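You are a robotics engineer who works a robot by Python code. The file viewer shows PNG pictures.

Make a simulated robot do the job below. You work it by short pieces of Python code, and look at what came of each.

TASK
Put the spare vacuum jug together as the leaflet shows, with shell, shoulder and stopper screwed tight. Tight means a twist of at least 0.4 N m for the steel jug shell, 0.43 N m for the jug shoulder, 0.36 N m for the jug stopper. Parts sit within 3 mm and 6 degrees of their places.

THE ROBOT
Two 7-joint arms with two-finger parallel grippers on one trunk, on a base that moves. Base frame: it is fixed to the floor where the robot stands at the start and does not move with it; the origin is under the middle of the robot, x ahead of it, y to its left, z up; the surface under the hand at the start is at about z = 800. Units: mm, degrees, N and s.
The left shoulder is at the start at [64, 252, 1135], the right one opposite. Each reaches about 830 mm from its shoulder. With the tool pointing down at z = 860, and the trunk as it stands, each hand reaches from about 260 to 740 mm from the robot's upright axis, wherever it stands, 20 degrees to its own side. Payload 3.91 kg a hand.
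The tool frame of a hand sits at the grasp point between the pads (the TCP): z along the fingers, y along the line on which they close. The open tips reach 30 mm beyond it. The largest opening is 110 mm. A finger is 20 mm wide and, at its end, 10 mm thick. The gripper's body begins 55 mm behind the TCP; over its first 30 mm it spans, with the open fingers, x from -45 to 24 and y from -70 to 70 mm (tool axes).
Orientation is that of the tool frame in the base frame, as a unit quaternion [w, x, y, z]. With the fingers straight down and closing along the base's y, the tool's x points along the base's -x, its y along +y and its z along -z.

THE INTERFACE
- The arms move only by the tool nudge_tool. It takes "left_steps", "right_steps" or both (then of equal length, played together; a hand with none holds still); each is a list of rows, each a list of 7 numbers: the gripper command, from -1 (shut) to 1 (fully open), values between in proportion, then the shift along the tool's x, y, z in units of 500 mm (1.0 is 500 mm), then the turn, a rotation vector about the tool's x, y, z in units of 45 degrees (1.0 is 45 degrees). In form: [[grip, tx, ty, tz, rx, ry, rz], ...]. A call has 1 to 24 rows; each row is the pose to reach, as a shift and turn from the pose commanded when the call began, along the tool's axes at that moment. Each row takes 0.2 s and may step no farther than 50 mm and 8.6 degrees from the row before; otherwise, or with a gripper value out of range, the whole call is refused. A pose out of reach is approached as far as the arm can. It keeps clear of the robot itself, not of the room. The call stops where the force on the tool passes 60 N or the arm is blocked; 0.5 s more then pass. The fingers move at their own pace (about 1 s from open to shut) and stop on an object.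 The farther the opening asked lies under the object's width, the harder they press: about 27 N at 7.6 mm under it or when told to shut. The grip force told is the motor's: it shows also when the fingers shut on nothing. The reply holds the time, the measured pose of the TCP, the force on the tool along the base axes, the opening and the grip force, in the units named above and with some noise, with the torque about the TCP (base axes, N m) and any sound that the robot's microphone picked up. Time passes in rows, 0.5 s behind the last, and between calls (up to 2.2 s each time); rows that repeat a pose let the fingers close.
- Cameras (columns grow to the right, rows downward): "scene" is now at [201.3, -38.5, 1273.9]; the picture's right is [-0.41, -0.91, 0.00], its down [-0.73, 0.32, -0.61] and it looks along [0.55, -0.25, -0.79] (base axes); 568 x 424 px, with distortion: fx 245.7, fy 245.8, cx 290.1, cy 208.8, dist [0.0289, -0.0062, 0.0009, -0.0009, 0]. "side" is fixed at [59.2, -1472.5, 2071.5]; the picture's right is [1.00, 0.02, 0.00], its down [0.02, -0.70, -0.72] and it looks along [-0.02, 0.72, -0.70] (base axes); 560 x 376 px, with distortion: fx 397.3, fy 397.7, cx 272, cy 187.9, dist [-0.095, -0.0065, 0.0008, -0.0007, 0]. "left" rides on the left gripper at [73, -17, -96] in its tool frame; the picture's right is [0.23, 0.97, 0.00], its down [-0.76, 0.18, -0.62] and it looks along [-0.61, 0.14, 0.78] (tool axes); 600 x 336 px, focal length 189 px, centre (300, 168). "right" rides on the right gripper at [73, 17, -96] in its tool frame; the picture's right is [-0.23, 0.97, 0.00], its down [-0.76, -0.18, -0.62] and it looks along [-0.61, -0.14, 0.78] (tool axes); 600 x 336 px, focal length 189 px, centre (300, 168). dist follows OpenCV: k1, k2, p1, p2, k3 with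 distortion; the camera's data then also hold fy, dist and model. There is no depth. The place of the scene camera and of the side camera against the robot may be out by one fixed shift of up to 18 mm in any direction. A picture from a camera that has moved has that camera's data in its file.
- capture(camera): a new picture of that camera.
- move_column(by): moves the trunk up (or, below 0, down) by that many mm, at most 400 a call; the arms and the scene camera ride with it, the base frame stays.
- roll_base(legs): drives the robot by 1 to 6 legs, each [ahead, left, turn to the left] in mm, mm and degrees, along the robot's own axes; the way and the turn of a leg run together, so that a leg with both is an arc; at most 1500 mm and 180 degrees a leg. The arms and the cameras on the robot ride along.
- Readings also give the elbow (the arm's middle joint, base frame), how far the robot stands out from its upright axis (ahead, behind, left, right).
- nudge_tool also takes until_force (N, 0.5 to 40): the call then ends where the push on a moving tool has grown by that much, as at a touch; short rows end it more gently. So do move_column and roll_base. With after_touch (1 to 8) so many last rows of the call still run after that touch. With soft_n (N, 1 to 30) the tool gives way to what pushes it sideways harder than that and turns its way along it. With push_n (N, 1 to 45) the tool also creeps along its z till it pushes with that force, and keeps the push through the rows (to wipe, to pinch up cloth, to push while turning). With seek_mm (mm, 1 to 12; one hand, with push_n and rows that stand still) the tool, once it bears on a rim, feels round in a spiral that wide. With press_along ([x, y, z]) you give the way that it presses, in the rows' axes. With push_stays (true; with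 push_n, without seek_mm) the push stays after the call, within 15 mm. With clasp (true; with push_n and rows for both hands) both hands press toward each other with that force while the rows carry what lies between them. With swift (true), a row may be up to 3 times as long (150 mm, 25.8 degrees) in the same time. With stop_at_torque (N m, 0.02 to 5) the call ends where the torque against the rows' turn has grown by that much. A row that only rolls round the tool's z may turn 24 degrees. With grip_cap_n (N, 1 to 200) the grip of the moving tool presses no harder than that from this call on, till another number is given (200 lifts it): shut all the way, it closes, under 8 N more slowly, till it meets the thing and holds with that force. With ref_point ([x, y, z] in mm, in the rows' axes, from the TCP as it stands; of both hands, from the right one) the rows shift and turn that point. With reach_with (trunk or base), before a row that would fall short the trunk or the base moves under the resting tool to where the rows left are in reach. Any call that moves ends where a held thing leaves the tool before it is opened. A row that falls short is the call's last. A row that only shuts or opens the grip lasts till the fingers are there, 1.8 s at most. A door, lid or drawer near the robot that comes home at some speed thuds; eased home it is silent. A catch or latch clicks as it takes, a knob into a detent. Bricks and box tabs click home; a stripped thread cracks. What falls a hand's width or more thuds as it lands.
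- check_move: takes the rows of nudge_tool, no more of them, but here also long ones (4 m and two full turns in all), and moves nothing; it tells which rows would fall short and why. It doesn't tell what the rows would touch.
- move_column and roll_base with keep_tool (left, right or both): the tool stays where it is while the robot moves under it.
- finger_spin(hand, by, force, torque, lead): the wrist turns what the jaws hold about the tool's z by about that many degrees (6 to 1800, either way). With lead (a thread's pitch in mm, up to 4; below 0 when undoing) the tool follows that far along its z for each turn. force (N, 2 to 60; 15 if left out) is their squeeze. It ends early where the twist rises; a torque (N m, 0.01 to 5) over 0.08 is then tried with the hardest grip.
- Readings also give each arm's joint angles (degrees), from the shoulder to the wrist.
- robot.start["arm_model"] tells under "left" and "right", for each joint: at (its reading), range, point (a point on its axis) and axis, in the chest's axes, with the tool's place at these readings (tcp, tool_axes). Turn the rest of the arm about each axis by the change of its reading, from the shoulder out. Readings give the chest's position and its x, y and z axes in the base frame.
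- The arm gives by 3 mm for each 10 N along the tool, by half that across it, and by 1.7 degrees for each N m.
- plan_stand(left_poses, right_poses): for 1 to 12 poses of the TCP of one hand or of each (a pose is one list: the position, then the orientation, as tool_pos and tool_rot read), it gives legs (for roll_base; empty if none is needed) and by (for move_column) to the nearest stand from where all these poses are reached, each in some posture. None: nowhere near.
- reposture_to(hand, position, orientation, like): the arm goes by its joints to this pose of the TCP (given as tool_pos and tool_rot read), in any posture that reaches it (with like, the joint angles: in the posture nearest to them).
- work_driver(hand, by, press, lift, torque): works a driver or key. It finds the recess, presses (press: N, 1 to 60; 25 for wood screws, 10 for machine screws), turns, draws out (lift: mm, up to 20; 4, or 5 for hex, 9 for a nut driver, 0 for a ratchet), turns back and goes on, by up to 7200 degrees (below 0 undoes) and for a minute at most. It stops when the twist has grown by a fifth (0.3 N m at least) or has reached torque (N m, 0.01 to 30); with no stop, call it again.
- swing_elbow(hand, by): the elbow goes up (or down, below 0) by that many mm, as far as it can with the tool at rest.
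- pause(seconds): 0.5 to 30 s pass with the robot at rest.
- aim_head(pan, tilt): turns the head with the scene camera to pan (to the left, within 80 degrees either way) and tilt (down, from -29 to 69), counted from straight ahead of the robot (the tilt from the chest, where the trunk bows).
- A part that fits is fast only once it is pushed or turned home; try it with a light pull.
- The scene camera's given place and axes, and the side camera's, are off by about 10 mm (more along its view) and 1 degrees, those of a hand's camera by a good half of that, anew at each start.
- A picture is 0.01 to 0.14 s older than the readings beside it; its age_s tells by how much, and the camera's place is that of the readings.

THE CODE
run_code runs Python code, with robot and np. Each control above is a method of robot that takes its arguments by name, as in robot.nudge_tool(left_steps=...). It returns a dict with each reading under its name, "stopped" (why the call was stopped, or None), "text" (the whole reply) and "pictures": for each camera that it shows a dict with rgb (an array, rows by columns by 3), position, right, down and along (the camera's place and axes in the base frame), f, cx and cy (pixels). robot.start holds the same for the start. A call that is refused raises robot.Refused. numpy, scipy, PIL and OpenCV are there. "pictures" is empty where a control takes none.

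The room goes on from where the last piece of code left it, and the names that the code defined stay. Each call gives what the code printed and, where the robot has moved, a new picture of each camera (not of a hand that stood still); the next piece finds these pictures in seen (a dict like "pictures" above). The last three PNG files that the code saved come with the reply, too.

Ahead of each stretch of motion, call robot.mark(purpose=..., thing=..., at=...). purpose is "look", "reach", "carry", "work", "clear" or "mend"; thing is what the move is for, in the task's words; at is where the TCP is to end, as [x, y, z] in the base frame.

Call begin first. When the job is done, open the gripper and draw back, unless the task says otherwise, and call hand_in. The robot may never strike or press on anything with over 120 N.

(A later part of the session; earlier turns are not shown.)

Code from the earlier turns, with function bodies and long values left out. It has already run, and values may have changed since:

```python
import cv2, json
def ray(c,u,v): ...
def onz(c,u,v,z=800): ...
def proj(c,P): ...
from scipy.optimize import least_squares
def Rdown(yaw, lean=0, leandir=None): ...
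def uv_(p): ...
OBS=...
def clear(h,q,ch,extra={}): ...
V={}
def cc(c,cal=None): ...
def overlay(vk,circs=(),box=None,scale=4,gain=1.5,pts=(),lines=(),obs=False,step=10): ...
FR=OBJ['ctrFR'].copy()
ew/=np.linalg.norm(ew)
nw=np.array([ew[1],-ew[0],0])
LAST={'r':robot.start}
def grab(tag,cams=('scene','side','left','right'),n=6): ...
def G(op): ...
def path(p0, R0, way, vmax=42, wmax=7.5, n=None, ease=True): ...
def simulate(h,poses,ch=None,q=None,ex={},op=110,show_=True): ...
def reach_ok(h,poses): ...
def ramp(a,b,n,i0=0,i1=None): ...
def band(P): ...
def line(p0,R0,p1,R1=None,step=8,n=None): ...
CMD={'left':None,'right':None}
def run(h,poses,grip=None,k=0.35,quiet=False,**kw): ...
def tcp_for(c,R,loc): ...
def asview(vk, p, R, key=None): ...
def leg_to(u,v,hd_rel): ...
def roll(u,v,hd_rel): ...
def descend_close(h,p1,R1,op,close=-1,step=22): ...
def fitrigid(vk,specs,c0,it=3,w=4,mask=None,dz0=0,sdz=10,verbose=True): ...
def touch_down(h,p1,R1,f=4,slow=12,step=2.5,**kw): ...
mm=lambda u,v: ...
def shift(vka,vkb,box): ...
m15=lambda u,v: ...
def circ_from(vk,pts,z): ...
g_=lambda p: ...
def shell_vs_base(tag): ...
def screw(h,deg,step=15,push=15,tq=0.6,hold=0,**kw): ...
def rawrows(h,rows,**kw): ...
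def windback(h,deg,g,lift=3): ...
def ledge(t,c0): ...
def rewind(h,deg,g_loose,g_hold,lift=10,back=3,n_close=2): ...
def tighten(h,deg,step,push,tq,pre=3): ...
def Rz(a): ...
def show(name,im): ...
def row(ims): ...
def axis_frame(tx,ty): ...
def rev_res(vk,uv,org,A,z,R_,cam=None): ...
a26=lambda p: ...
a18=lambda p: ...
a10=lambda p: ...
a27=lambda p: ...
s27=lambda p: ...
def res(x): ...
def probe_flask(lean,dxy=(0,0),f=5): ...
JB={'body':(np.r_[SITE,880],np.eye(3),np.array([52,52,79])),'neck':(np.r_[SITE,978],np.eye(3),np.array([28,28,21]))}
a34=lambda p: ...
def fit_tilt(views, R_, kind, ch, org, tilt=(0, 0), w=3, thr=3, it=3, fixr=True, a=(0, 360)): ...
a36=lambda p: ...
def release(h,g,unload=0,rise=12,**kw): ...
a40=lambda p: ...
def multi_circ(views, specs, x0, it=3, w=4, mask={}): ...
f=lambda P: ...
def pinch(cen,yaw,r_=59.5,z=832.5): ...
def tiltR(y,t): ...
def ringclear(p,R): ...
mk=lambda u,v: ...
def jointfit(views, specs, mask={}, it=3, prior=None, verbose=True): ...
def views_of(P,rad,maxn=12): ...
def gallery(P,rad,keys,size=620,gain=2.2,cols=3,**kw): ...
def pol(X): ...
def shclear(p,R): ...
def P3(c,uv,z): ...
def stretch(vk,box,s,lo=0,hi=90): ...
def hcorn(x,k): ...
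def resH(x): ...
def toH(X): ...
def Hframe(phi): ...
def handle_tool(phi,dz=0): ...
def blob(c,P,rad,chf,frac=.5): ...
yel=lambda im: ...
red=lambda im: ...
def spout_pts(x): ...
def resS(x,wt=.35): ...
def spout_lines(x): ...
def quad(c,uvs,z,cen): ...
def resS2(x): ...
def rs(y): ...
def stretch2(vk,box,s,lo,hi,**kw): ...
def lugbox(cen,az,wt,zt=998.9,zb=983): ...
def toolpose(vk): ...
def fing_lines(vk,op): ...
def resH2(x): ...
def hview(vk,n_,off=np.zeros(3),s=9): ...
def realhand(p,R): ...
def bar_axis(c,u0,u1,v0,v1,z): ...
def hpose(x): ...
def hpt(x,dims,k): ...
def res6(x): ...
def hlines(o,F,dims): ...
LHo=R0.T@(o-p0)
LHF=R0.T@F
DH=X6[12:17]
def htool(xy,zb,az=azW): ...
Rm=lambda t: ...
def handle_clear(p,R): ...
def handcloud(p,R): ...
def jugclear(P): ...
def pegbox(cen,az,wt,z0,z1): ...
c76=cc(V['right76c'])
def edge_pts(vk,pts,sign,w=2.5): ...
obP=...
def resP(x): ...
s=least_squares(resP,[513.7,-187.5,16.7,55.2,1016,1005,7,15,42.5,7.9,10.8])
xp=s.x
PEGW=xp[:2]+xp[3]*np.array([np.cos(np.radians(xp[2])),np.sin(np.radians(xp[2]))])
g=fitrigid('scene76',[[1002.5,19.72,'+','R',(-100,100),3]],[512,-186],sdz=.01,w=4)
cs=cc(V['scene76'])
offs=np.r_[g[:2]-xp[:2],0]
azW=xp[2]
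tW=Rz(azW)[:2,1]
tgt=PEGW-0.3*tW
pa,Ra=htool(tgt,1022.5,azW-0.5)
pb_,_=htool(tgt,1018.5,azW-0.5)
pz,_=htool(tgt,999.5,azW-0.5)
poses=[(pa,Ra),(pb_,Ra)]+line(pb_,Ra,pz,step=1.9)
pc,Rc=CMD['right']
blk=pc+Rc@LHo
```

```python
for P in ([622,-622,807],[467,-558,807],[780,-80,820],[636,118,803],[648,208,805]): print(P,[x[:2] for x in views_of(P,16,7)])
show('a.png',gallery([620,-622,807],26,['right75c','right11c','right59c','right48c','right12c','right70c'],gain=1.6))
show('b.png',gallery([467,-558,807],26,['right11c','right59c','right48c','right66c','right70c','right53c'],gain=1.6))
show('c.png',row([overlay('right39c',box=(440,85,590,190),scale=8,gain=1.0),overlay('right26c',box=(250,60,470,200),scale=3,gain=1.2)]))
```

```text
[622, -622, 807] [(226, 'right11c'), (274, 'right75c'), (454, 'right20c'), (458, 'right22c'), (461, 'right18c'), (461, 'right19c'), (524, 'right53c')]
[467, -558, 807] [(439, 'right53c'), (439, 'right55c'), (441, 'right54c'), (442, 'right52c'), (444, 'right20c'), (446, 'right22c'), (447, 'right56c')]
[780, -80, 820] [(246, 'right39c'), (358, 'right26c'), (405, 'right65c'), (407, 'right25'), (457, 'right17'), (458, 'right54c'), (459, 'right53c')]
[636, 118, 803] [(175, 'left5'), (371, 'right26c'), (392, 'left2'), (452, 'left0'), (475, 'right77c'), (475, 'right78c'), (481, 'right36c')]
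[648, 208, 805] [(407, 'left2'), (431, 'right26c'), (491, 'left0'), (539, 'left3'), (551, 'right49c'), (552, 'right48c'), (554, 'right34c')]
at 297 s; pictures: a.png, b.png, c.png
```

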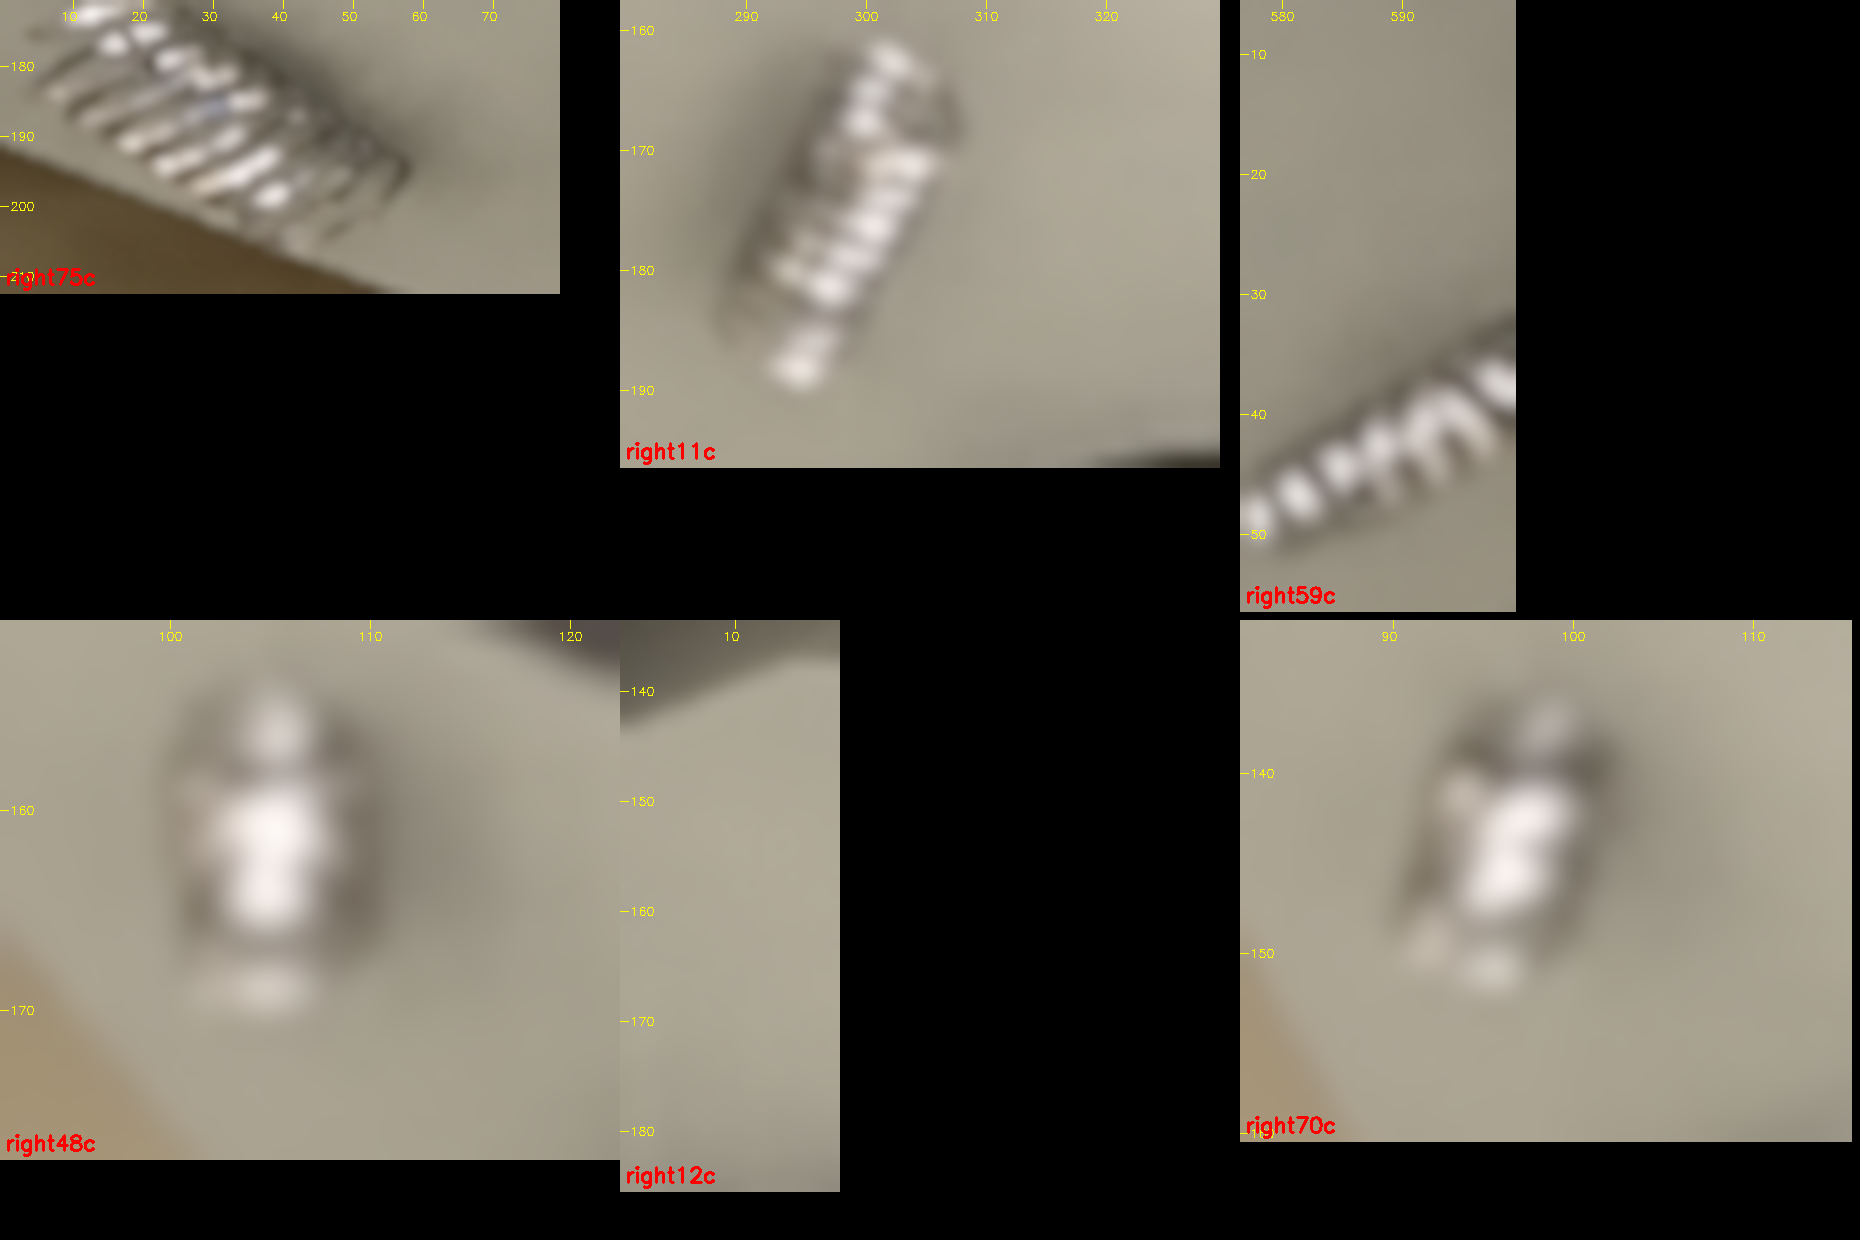

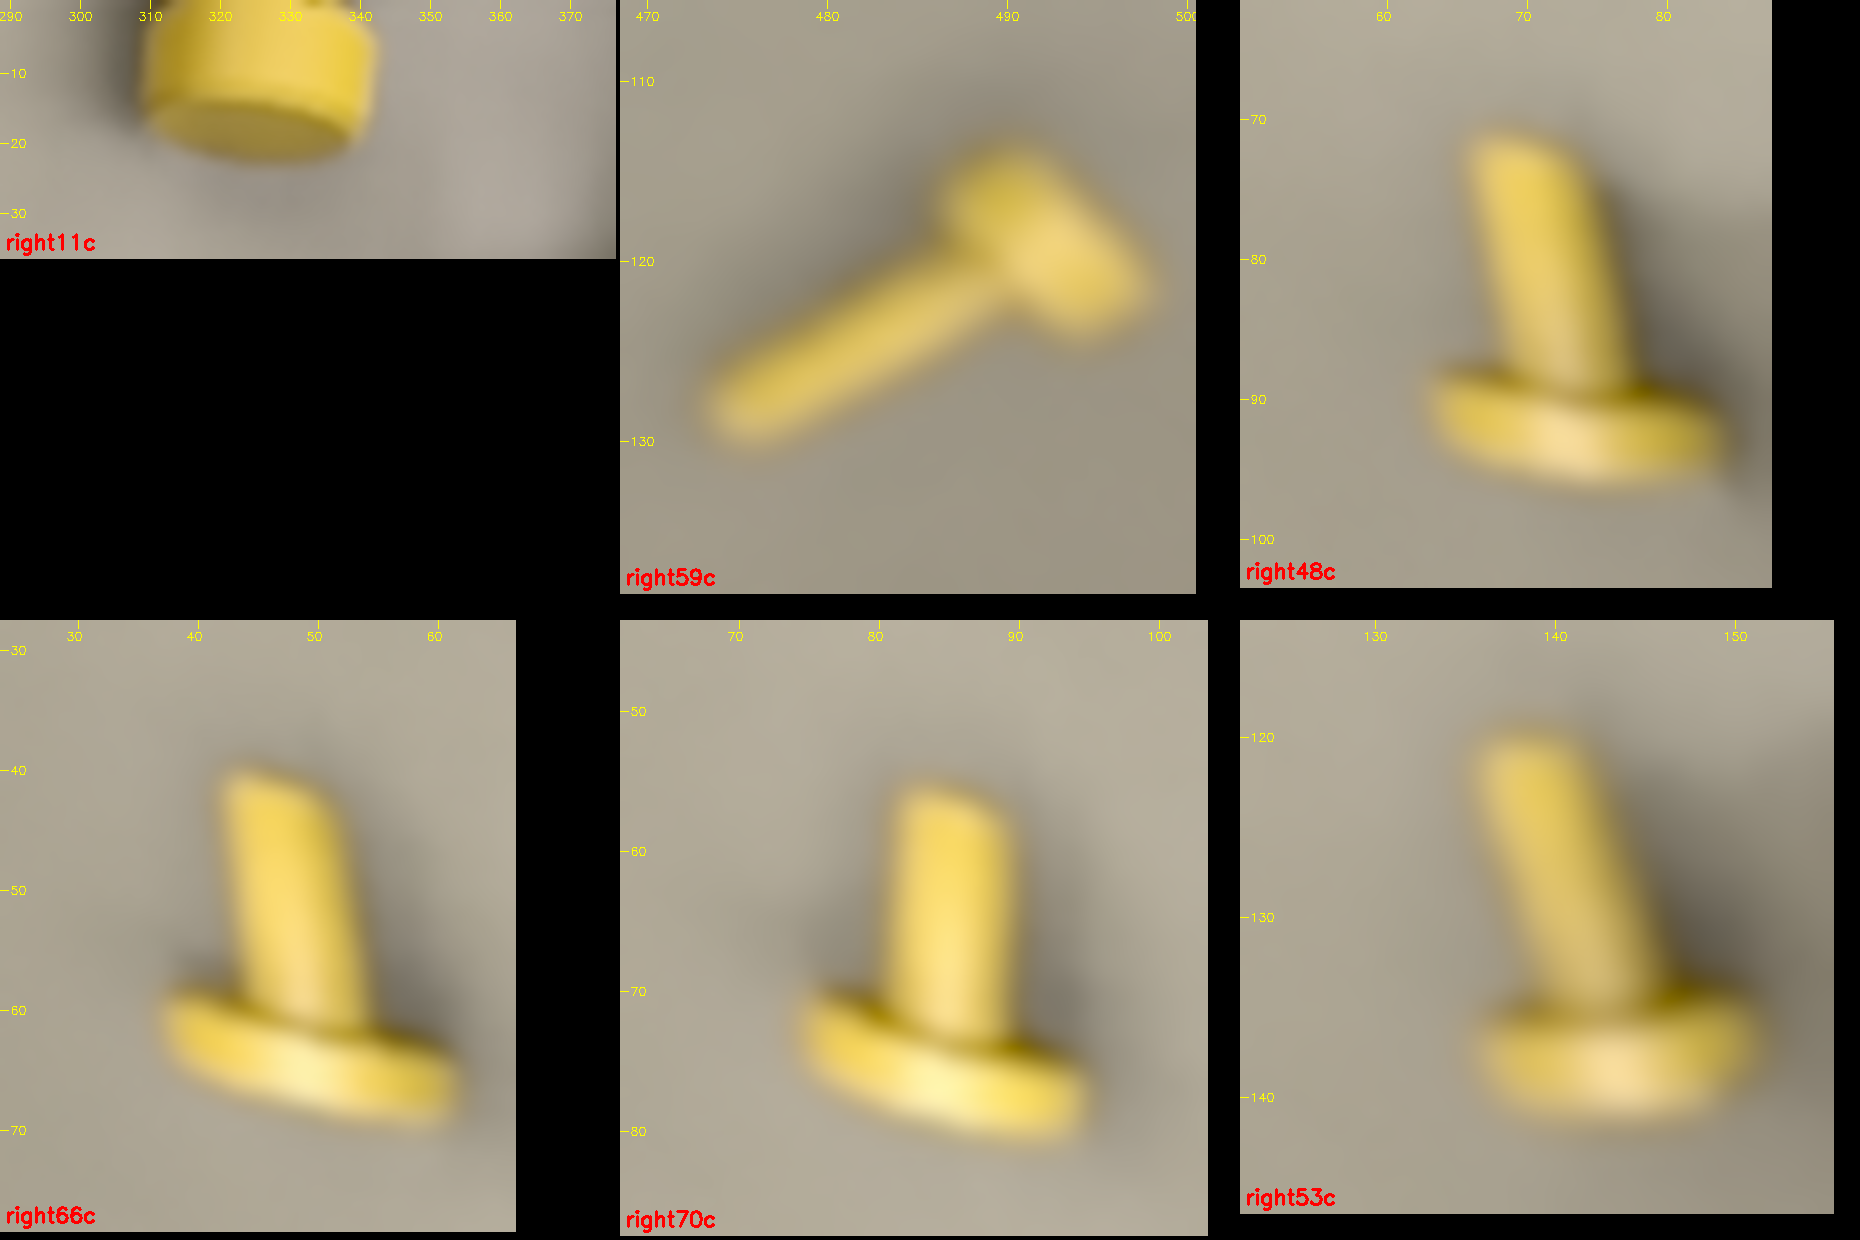

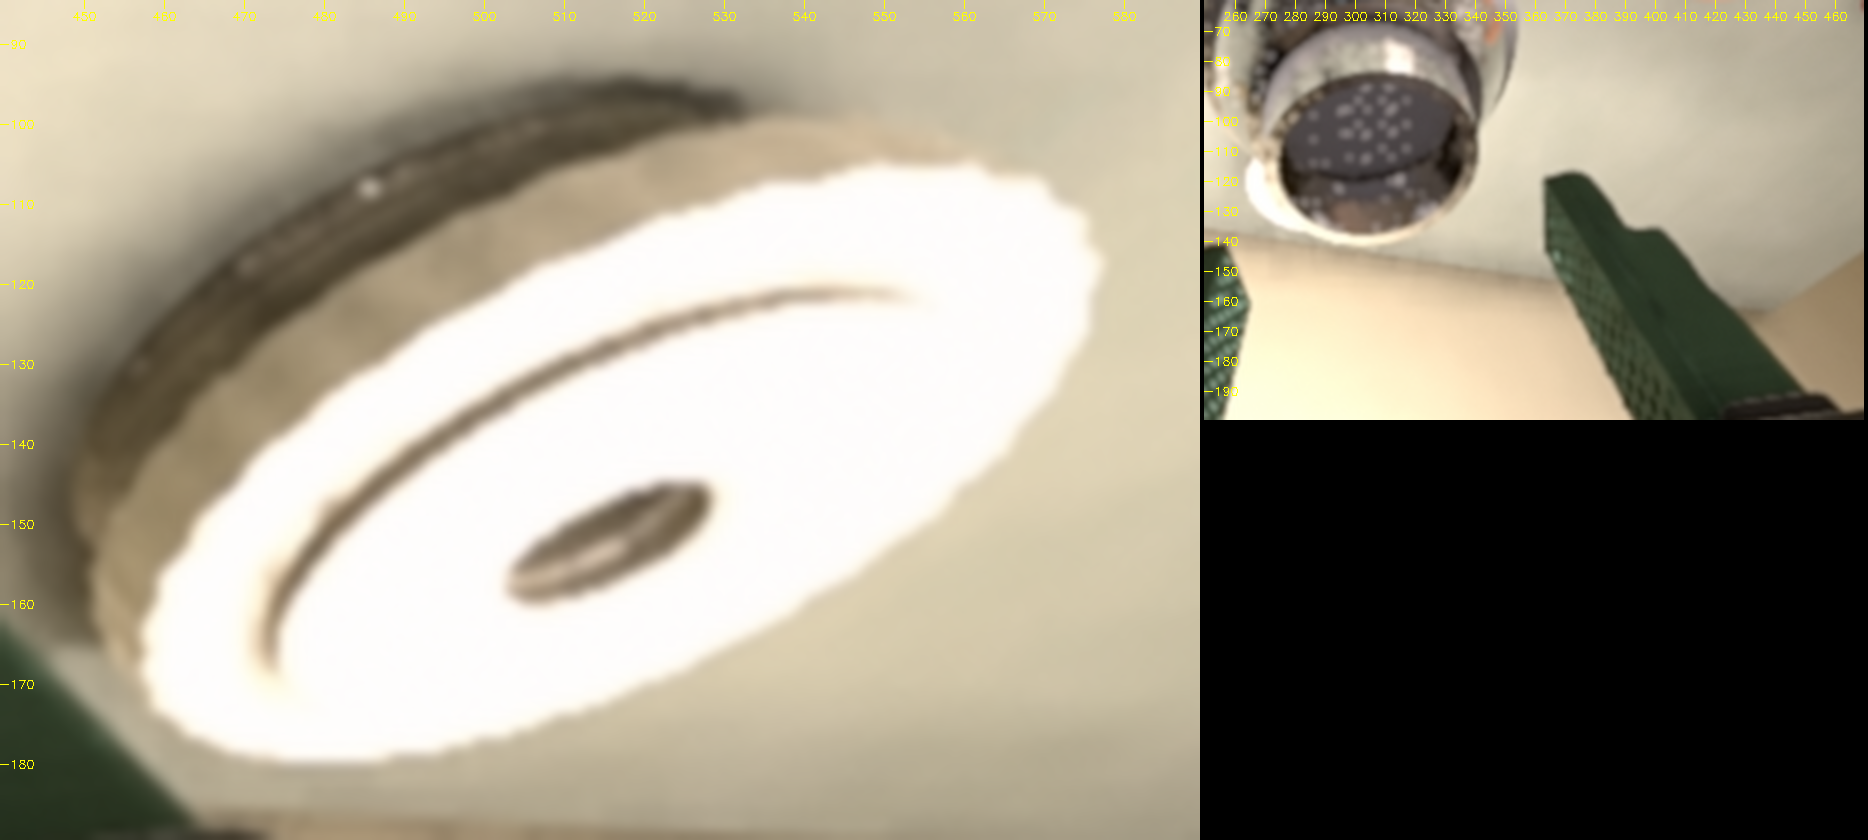

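```python
import inspect
grab('79')
show('a.png',row([cv2.resize(V['scene79']['rgb'],None,fx=1.7,fy=1.7),cv2.resize(V['side79']['rgb'],None,fx=1.7,fy=1.7)]) if True else None)
show('b.png',cv2.resize(V['right79']['rgb'],None,fx=2.5,fy=2.5))
print(OBS.keys(),FR,nw,ew)
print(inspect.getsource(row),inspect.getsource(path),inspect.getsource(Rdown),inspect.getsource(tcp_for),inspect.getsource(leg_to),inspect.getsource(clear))
for k,b in OBS.items(): print(k,b[0].round(),b[2])
```

```text
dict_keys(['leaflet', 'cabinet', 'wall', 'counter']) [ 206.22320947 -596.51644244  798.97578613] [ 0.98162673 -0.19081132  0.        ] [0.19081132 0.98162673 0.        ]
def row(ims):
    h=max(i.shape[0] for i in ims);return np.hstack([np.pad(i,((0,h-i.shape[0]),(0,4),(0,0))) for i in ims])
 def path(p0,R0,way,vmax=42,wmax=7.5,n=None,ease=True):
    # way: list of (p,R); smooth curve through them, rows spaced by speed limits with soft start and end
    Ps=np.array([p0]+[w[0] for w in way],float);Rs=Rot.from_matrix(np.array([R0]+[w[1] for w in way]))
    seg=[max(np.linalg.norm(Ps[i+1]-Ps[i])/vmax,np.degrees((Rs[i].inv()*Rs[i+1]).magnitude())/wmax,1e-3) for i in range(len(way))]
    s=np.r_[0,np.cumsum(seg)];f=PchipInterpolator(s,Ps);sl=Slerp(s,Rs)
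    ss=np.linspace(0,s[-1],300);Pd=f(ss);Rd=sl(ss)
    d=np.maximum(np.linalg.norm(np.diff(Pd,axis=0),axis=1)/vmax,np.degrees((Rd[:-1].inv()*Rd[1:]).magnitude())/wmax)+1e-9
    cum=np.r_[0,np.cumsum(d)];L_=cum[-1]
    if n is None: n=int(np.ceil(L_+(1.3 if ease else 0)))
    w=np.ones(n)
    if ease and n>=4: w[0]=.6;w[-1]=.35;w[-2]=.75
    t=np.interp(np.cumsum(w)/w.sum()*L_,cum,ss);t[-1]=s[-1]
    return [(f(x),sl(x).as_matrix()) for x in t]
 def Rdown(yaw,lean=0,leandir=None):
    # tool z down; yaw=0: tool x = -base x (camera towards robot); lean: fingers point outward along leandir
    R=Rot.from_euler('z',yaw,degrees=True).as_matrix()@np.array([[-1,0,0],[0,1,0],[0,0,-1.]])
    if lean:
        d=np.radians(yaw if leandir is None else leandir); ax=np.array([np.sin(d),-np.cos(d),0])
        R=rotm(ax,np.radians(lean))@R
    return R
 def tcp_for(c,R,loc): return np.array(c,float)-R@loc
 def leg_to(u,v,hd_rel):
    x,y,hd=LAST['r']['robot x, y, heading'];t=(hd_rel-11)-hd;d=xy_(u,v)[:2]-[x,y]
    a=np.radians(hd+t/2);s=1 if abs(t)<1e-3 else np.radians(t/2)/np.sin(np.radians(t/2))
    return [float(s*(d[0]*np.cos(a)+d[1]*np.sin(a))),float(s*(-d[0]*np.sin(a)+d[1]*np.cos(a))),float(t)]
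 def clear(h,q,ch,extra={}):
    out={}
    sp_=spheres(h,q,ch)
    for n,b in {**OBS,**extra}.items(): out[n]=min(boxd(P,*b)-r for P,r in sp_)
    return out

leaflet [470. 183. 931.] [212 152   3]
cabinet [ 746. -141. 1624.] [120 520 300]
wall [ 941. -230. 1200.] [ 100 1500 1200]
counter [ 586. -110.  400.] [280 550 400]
at 297 s; pictures: a.png, b.png
```

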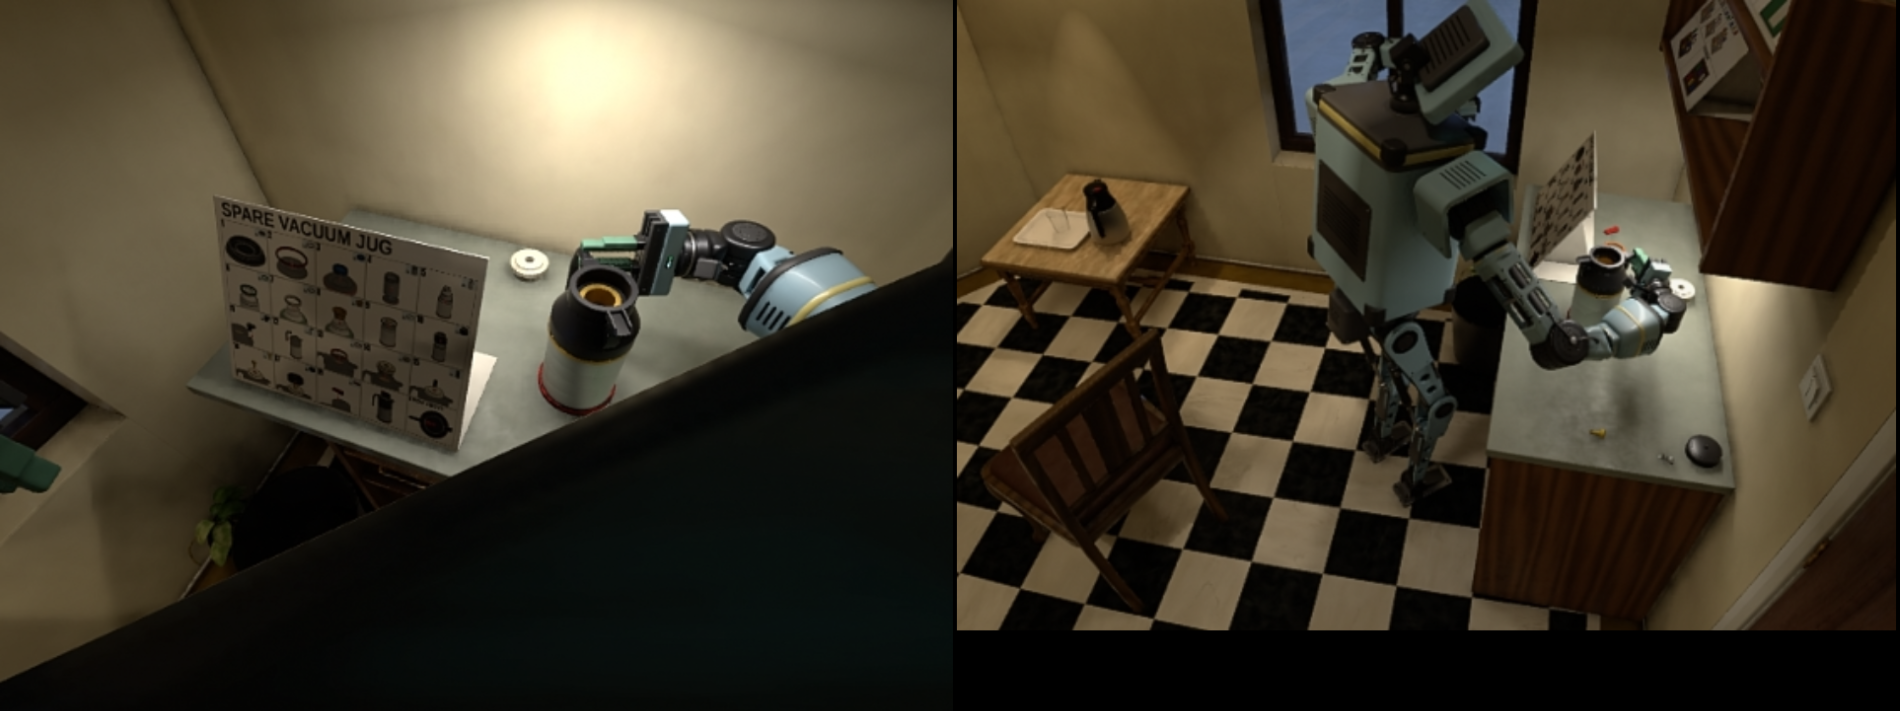

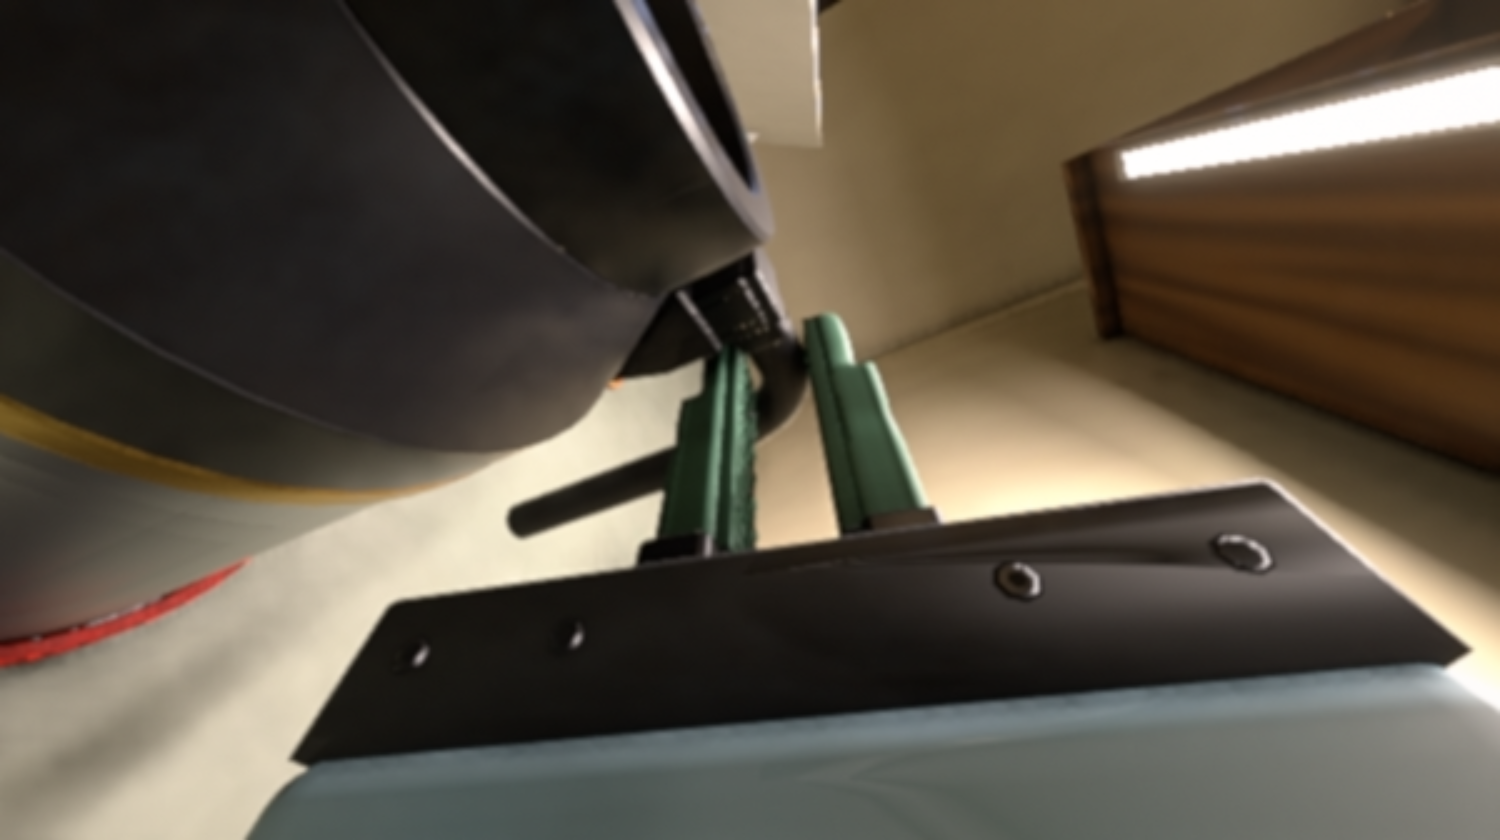

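```python
for P,r_ in [((622,-622,807),28),((469,-559,807),28),((695,-610,810),55)]:
    print(P,views_of(P,r_,8))
ks=[x[1] for x in views_of((622,-622,807),28,6)]
show('a.png',gallery((622,-622,807),28,ks))
ks=[x[1] for x in views_of((469,-559,807),28,6)]
show('b.png',gallery((469,-559,807),28,ks))
```

```text
(622, -622, 807) [(226, 'right11c', (277, 156, 334, 201), [-146, 38, 168]), (274, 'right75c', (0, 169, 87, 213), [55, 245, 111]), (454, 'right20c', (494, 127, 542, 168), [37, 378, 249]), (458, 'right22c', (476, 144, 522, 181), [34, 384, 247]), (461, 'right18c', (488, 125, 534, 165), [39, 378, 261]), (461, 'right19c', (488, 125, 534, 165), [39, 378, 261]), (524, 'right53c', (163, 182, 194, 209), [-189, 402, 279]), (524, 'right55c', (168, 179, 198, 206), [-188, 401, 280])]
(469, -559, 807) [(440, 'right53c', (120, 112, 160, 151), [-36, 339, 279]), (440, 'right55c', (127, 109, 165, 148), [-35, 338, 280]), (442, 'right54c', (126, 110, 164, 148), [-35, 341, 279]), (443, 'right52c', (120, 112, 159, 150), [-36, 337, 286]), (444, 'right20c', (399, 186, 435, 216), [190, 315, 249]), (446, 'right22c', (387, 194, 420, 223), [187, 321, 247]), (448, 'right56c', (133, 107, 170, 145), [-35, 338, 292]), (452, 'right18c', (397, 182, 431, 212), [192, 315, 261])]
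(695, -610, 810) [(156, 'right69c', (0, 0, 215, 133), [-85, 48, 121]), (175, 'right68c', (36, 0, 226, 116), [-83, 47, 147]), (260, 'right74c', (23, 118, 163, 206), [-34, 219, 136]), (282, 'right57c', (0, 0, 123, 88), [-183, 78, 200]), (443, 'right20c', (520, 52, 600, 144), [-36, 366, 246]), (446, 'right22c', (500, 81, 600, 160), [-39, 372, 244]), (449, 'right18c', (512, 52, 600, 141), [-34, 366, 258]), (449, 'right19c', (512, 52, 600, 141), [-34, 366, 258])]
at 297 s; pictures: a.png, b.png
```

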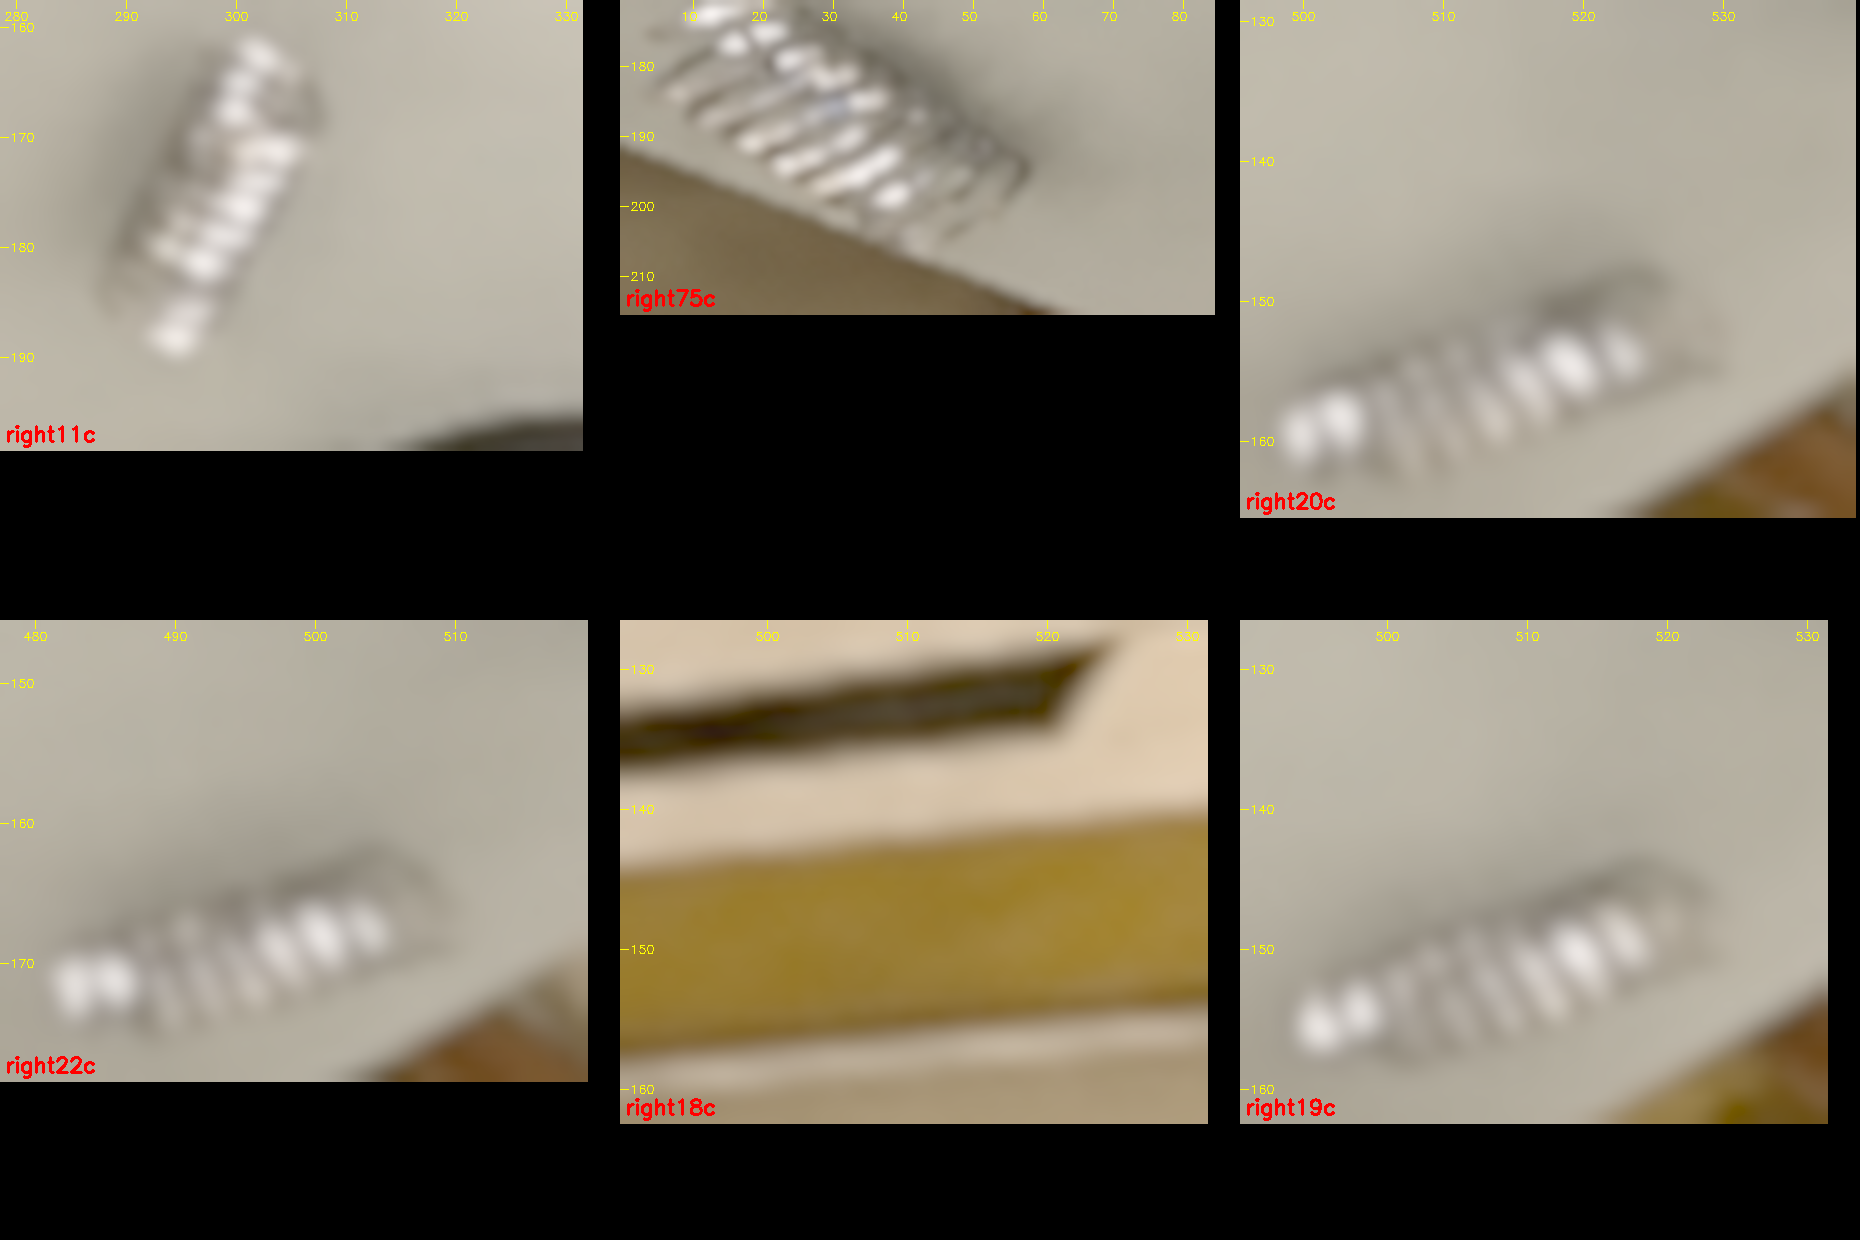

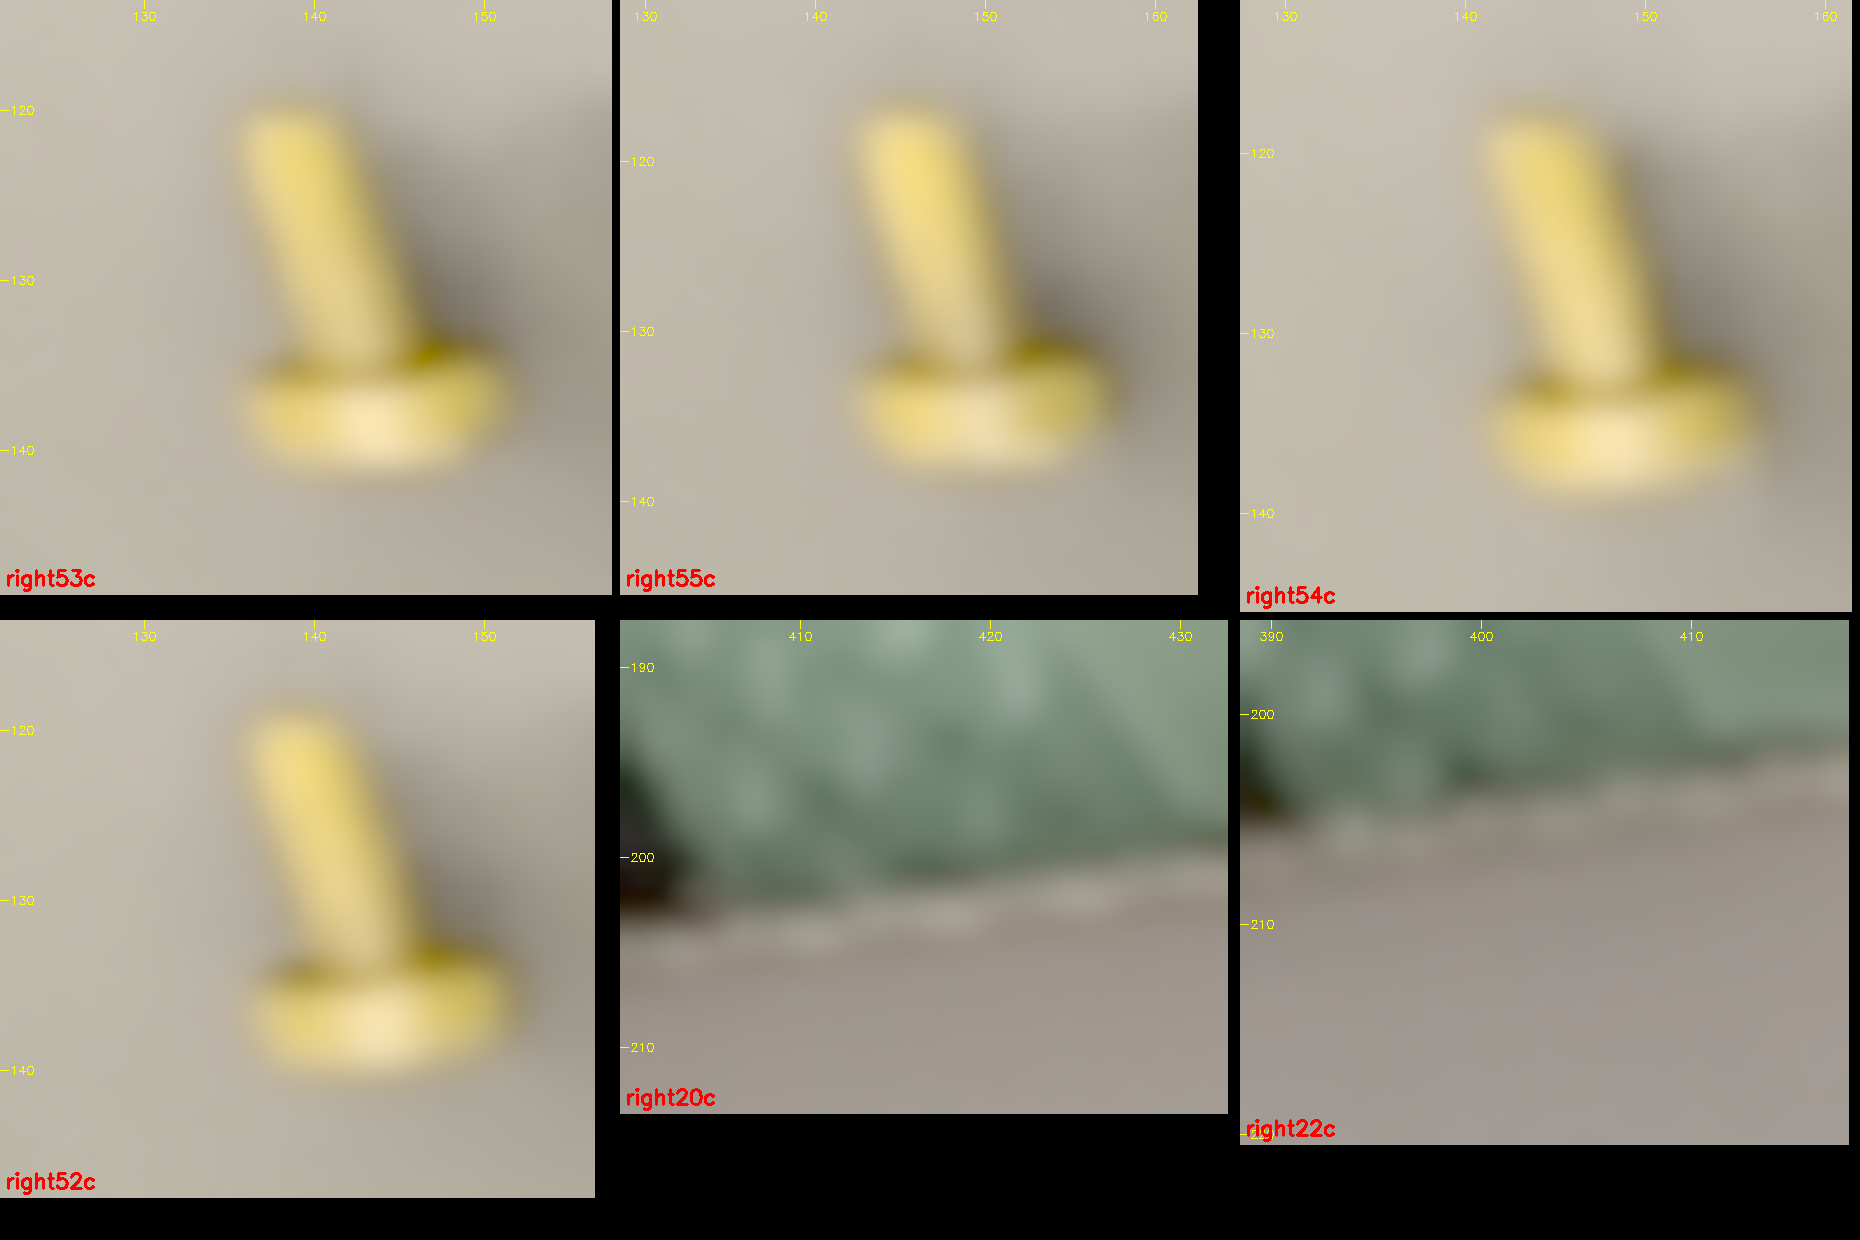

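```python
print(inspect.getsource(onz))
for k,a,b in [('right11c',(292,186),(304,165)),('right20c',(499,160),(526,152)),('right75c',(8,176),(50,199)),('right19c',(495,155),(521,148))]:
    A=np.array(onz(cc(V[k]),a,807)).ravel();B=np.array(onz(cc(V[k]),b,807)).ravel();d=B-A
    print(k,A.round(1),B.round(1),((A+B)/2).round(1),np.linalg.norm(d).round(1),np.degrees(np.arctan2(d[1],d[0])).round(1),uv_((A+B)/2).round())
for k,a,b in [('right53c',(138.5,121),(143.5,137.5)),('right55c',(145,118),(150,134.7))]:
    A=np.array(onz(cc(V[k]),a,804)).ravel();B=np.array(onz(cc(V[k]),b,809.5)).ravel();d=B-A
    print(k,A.round(1),B.round(1),np.linalg.norm(d).round(1),np.degrees(np.arctan2(d[1],d[0])).round(1),uv_((A+B)/2).round())
# chair from the side camera
for uv in [(1150,335),(985,470),(1145,610),(1225,518)]:
    u=((uv[0]*1922/1900-970)/1.7,uv[1]*1922/1900/1.7)
    print(u,[np.array(onz(cc(V['side79']),u,z)).ravel().round() for z in (0,850,950)])
```

```text
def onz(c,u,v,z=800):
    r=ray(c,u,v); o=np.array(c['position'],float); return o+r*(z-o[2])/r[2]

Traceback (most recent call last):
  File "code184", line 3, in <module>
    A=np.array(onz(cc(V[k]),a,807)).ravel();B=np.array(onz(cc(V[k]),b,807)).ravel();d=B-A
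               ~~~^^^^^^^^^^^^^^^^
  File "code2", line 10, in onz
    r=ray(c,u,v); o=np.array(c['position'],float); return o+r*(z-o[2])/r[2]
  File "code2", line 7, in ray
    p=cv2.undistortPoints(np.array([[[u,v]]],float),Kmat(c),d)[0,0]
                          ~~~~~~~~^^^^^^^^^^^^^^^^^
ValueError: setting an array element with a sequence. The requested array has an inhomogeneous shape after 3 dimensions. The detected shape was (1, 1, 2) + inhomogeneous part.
at 297 s; pictures: none, as the robot has not moved
```

```python
for k,a,b in [('right11c',(292,186),(304,165)),('right20c',(499,160),(526,152)),('right75c',(8,176),(50,199)),('right19c',(495,155),(521,148))]:
    A=onz(cc(V[k]),*a,807);B=onz(cc(V[k]),*b,807);d=B-A
    print(k,A.round(1),B.round(1),((A+B)/2).round(1),np.linalg.norm(d).round(1),np.degrees(np.arctan2(d[1],d[0])).round(1),uv_((A+B)/2).round())
for k,a,b in [('right53c',(138.5,121),(143.5,137.5)),('right55c',(145,118),(150,134.7))]:
    A=onz(cc(V[k]),*a,804);B=onz(cc(V[k]),*b,809.5);d=B-A
    print(k,A.round(1),B.round(1),np.linalg.norm(d).round(1),np.degrees(np.arctan2(d[1],d[0])).round(1),uv_((A+B)/2).round())
for uv in [(1150,335),(985,470),(1145,610),(1225,518)]:
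    u=((uv[0]*1922/1900-970)/1.7,uv[1]*1922/1900/1.7)
    print(u,[onz(cc(V['side79']),*u,z).round() for z in (0,850,950)])
```

```text
right11c [ 625.8 -639.8  807. ] [ 599.5 -616.7  807. ] [ 612.7 -628.3  807. ] 35.0 138.6 [405.  46.]
right20c [ 596.7 -614.   807. ] [ 622.3 -640.   807. ] [ 609.5 -627.   807. ] 36.5 -45.5 [402.  47.]
right75c [ 602.6 -613.4  807. ] [ 628.6 -627.3  807. ] [ 615.6 -620.3  807. ] 29.5 -28.1 [406.  55.]
right19c [ 600.4 -614.2  807. ] [ 624.6 -641.7  807. ] [ 612.5 -628.   807. ] 36.6 -48.7 [405.  47.]
right53c [ 451.7 -546.9  804. ] [ 477.4 -560.7  809.5] 29.7 -28.3 [245.  91.]
right55c [ 451.2 -546.6  804. ] [ 477.6 -560.4  809.5] 30.3 -27.6 [245.  91.]
(113.71517027863774, 199.3405572755418) [array([-1138.,   519.,     0.]), array([-639., -304.,  850.]), array([-580., -401.,  950.])]
(15.53250773993809, 279.671826625387) [array([-1572.,  -191.,     0.]), array([-892., -719.,  850.]), array([-812., -781.,  950.])]
(110.73993808049542, 362.9783281733746) [array([-802., -674.,    0.]), array([ -442., -1001.,   850.]), array([ -399., -1040.,   950.])]
(158.34365325077403, 308.23405572755416) [array([-614., -345.,    0.]), array([-332., -809.,  850.]), array([-299., -864.,  950.])]
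at 297 s; pictures: none, as the robot has not moved
```

```python
SPR=np.array([612,-627,807.]);azS=-44
dS=np.array([np.cos(np.radians(azS)),np.sin(np.radians(azS)),0])
Rs_=Rdown(azS+180,45,azS)
p0,R0=CMD['right'];dz=np.array([0,0,-1.2])
pa=p0+dz;pb=pa-R0[:,2]*45
Rw=Rdown(50,20,70);pw=np.array([585,-420,1010.])
P1=[(pa,R0)]*3+path(pa,R0,[(pb,R0),(pw,Rw)],vmax=40,wmax=8)
print(len(P1))
q=simulate('right',P1,ex=JB,op=23)
ph=SPR-dS*12-Rs_[:,2]*75
P2=path(pw,Rw,[(ph,Rs_)]);q2=simulate('right',P2,q=q,ex=JB,op=35)
q3=simulate('right',line(ph,Rs_,ph+Rs_[:,2]*50),q=q2,ex=JB,op=35)
print([jugclear(handcloud(*x))[0] for x in P1])
print(robot.start['arm_model']['right'])
print(reach_ok('right',P1))
```

```text
18
rows 18 end q [-32.  69.  45. 104.  87. -80. -18.] elbow [ 290. -623. 1166.] {'leaflet': (145, 0), 'cabinet': (83, 15), 'wall': (91, 8), 'counter': (131, 2), 'body': (5, 0), 'neck': (24, 0)}
rows 16 end q [-59.  76.  23. 105.  16. -62. -58.] elbow [ 292. -631. 1204.] {'leaflet': (330, 0), 'cabinet': (87, 0), 'wall': (133, 0), 'counter': (32, 15), 'body': (152, 0), 'neck': (146, 0)}
rows 7 end q [-35.  81.  -6.  92.  17. -53. -54.] elbow [ 323. -612. 1196.] {'leaflet': (406, 0), 'cabinet': (149, 4), 'wall': (133, 6), 'counter': (-4, 6), 'body': (198, 0), 'neck': (212, 0)}
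[15, 15, 15, 35, 68, 92, 113, 131, 146, 156, 162, 166, 167, 165, 159, 151, 144, 140]
{'at': [22.45, 87.14, 37.33, 133.75, 111.94, -115.17, 47.69], 'range': [[-66.0, 170.0], [-23.0, 147.0], [-147.0, 147.0], [2.0, 144.0], [-164.0, 164.0], [-115.0, 115.0], [-172.0, 172.0]], 'point': [[20.0, -182.0, 0.0], [20.0, -252.0, 0.0], [21.9, -351.7, -4.6], [41.5, -585.3, 10.6], [86.8, -541.8, 91.9], [160.0, -402.1, 228.8], [185.0, -402.1, 179.8]], 'axis': [[0.0, -1.0, 0.0], [-0.9242, 0.0, -0.3818], [0.0191, -0.9988, -0.0461], [-0.8637, -0.0397, 0.5025], [0.3507, 0.6688, 0.6556], [0.6586, -0.6738, 0.3351], [0.4535, 0.0, -0.8913]], 'slides': [False, False, False, False, False, False, False], 'tcp': [246.2, -402.1, 59.5], 'tool_axes': [[-0.8913, 0.0008, -0.4535], [0.0007, 1.0, 0.0004], [0.4535, 0.0, -0.8913]]}
True
at 297 s; pictures: scene, side
```

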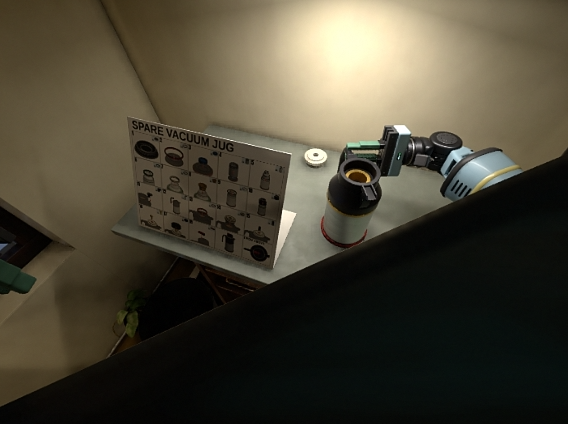

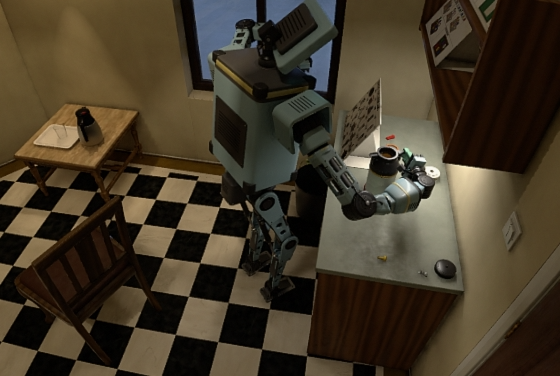

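```python
p0,R0=CMD['right'];pa=p0+[0,0,-1.2];z_=R0[:,2]
tail=path(pa-z_*48,R0,[(pw,Rw)],vmax=36,wmax=7.8)
P1=[(pa,R0)]*3+[(pa-z_*s,R0) for s in (8,24,48)]+tail
gs=[G(23)]*7+ramp(G(23),G(34),len(P1)-7)
print(len(P1))
robot.mark(purpose='clear',thing='jug handle',at=pw.tolist())
r=run('right',P1,gs)
```

```text
20
t 301.9 right tcp [ 582.9 -420.7 1010.1] err [-2.1 -0.7  0.1] [ 0.   0.  -0.3] rd-cam [1.  1.  0.9]
  F [0.9, 0.2, -0.7] T [0.02, 0.03, -0.03] open 34.4 grip 0.0 q [-27, 67, 42, 104, 85, -83, -18] elbow [286, -620, 1150]
  | right joints allow a turn about the tool's z of: [190.0, -150.0]
at 302 s; pictures: scene, right, side
```

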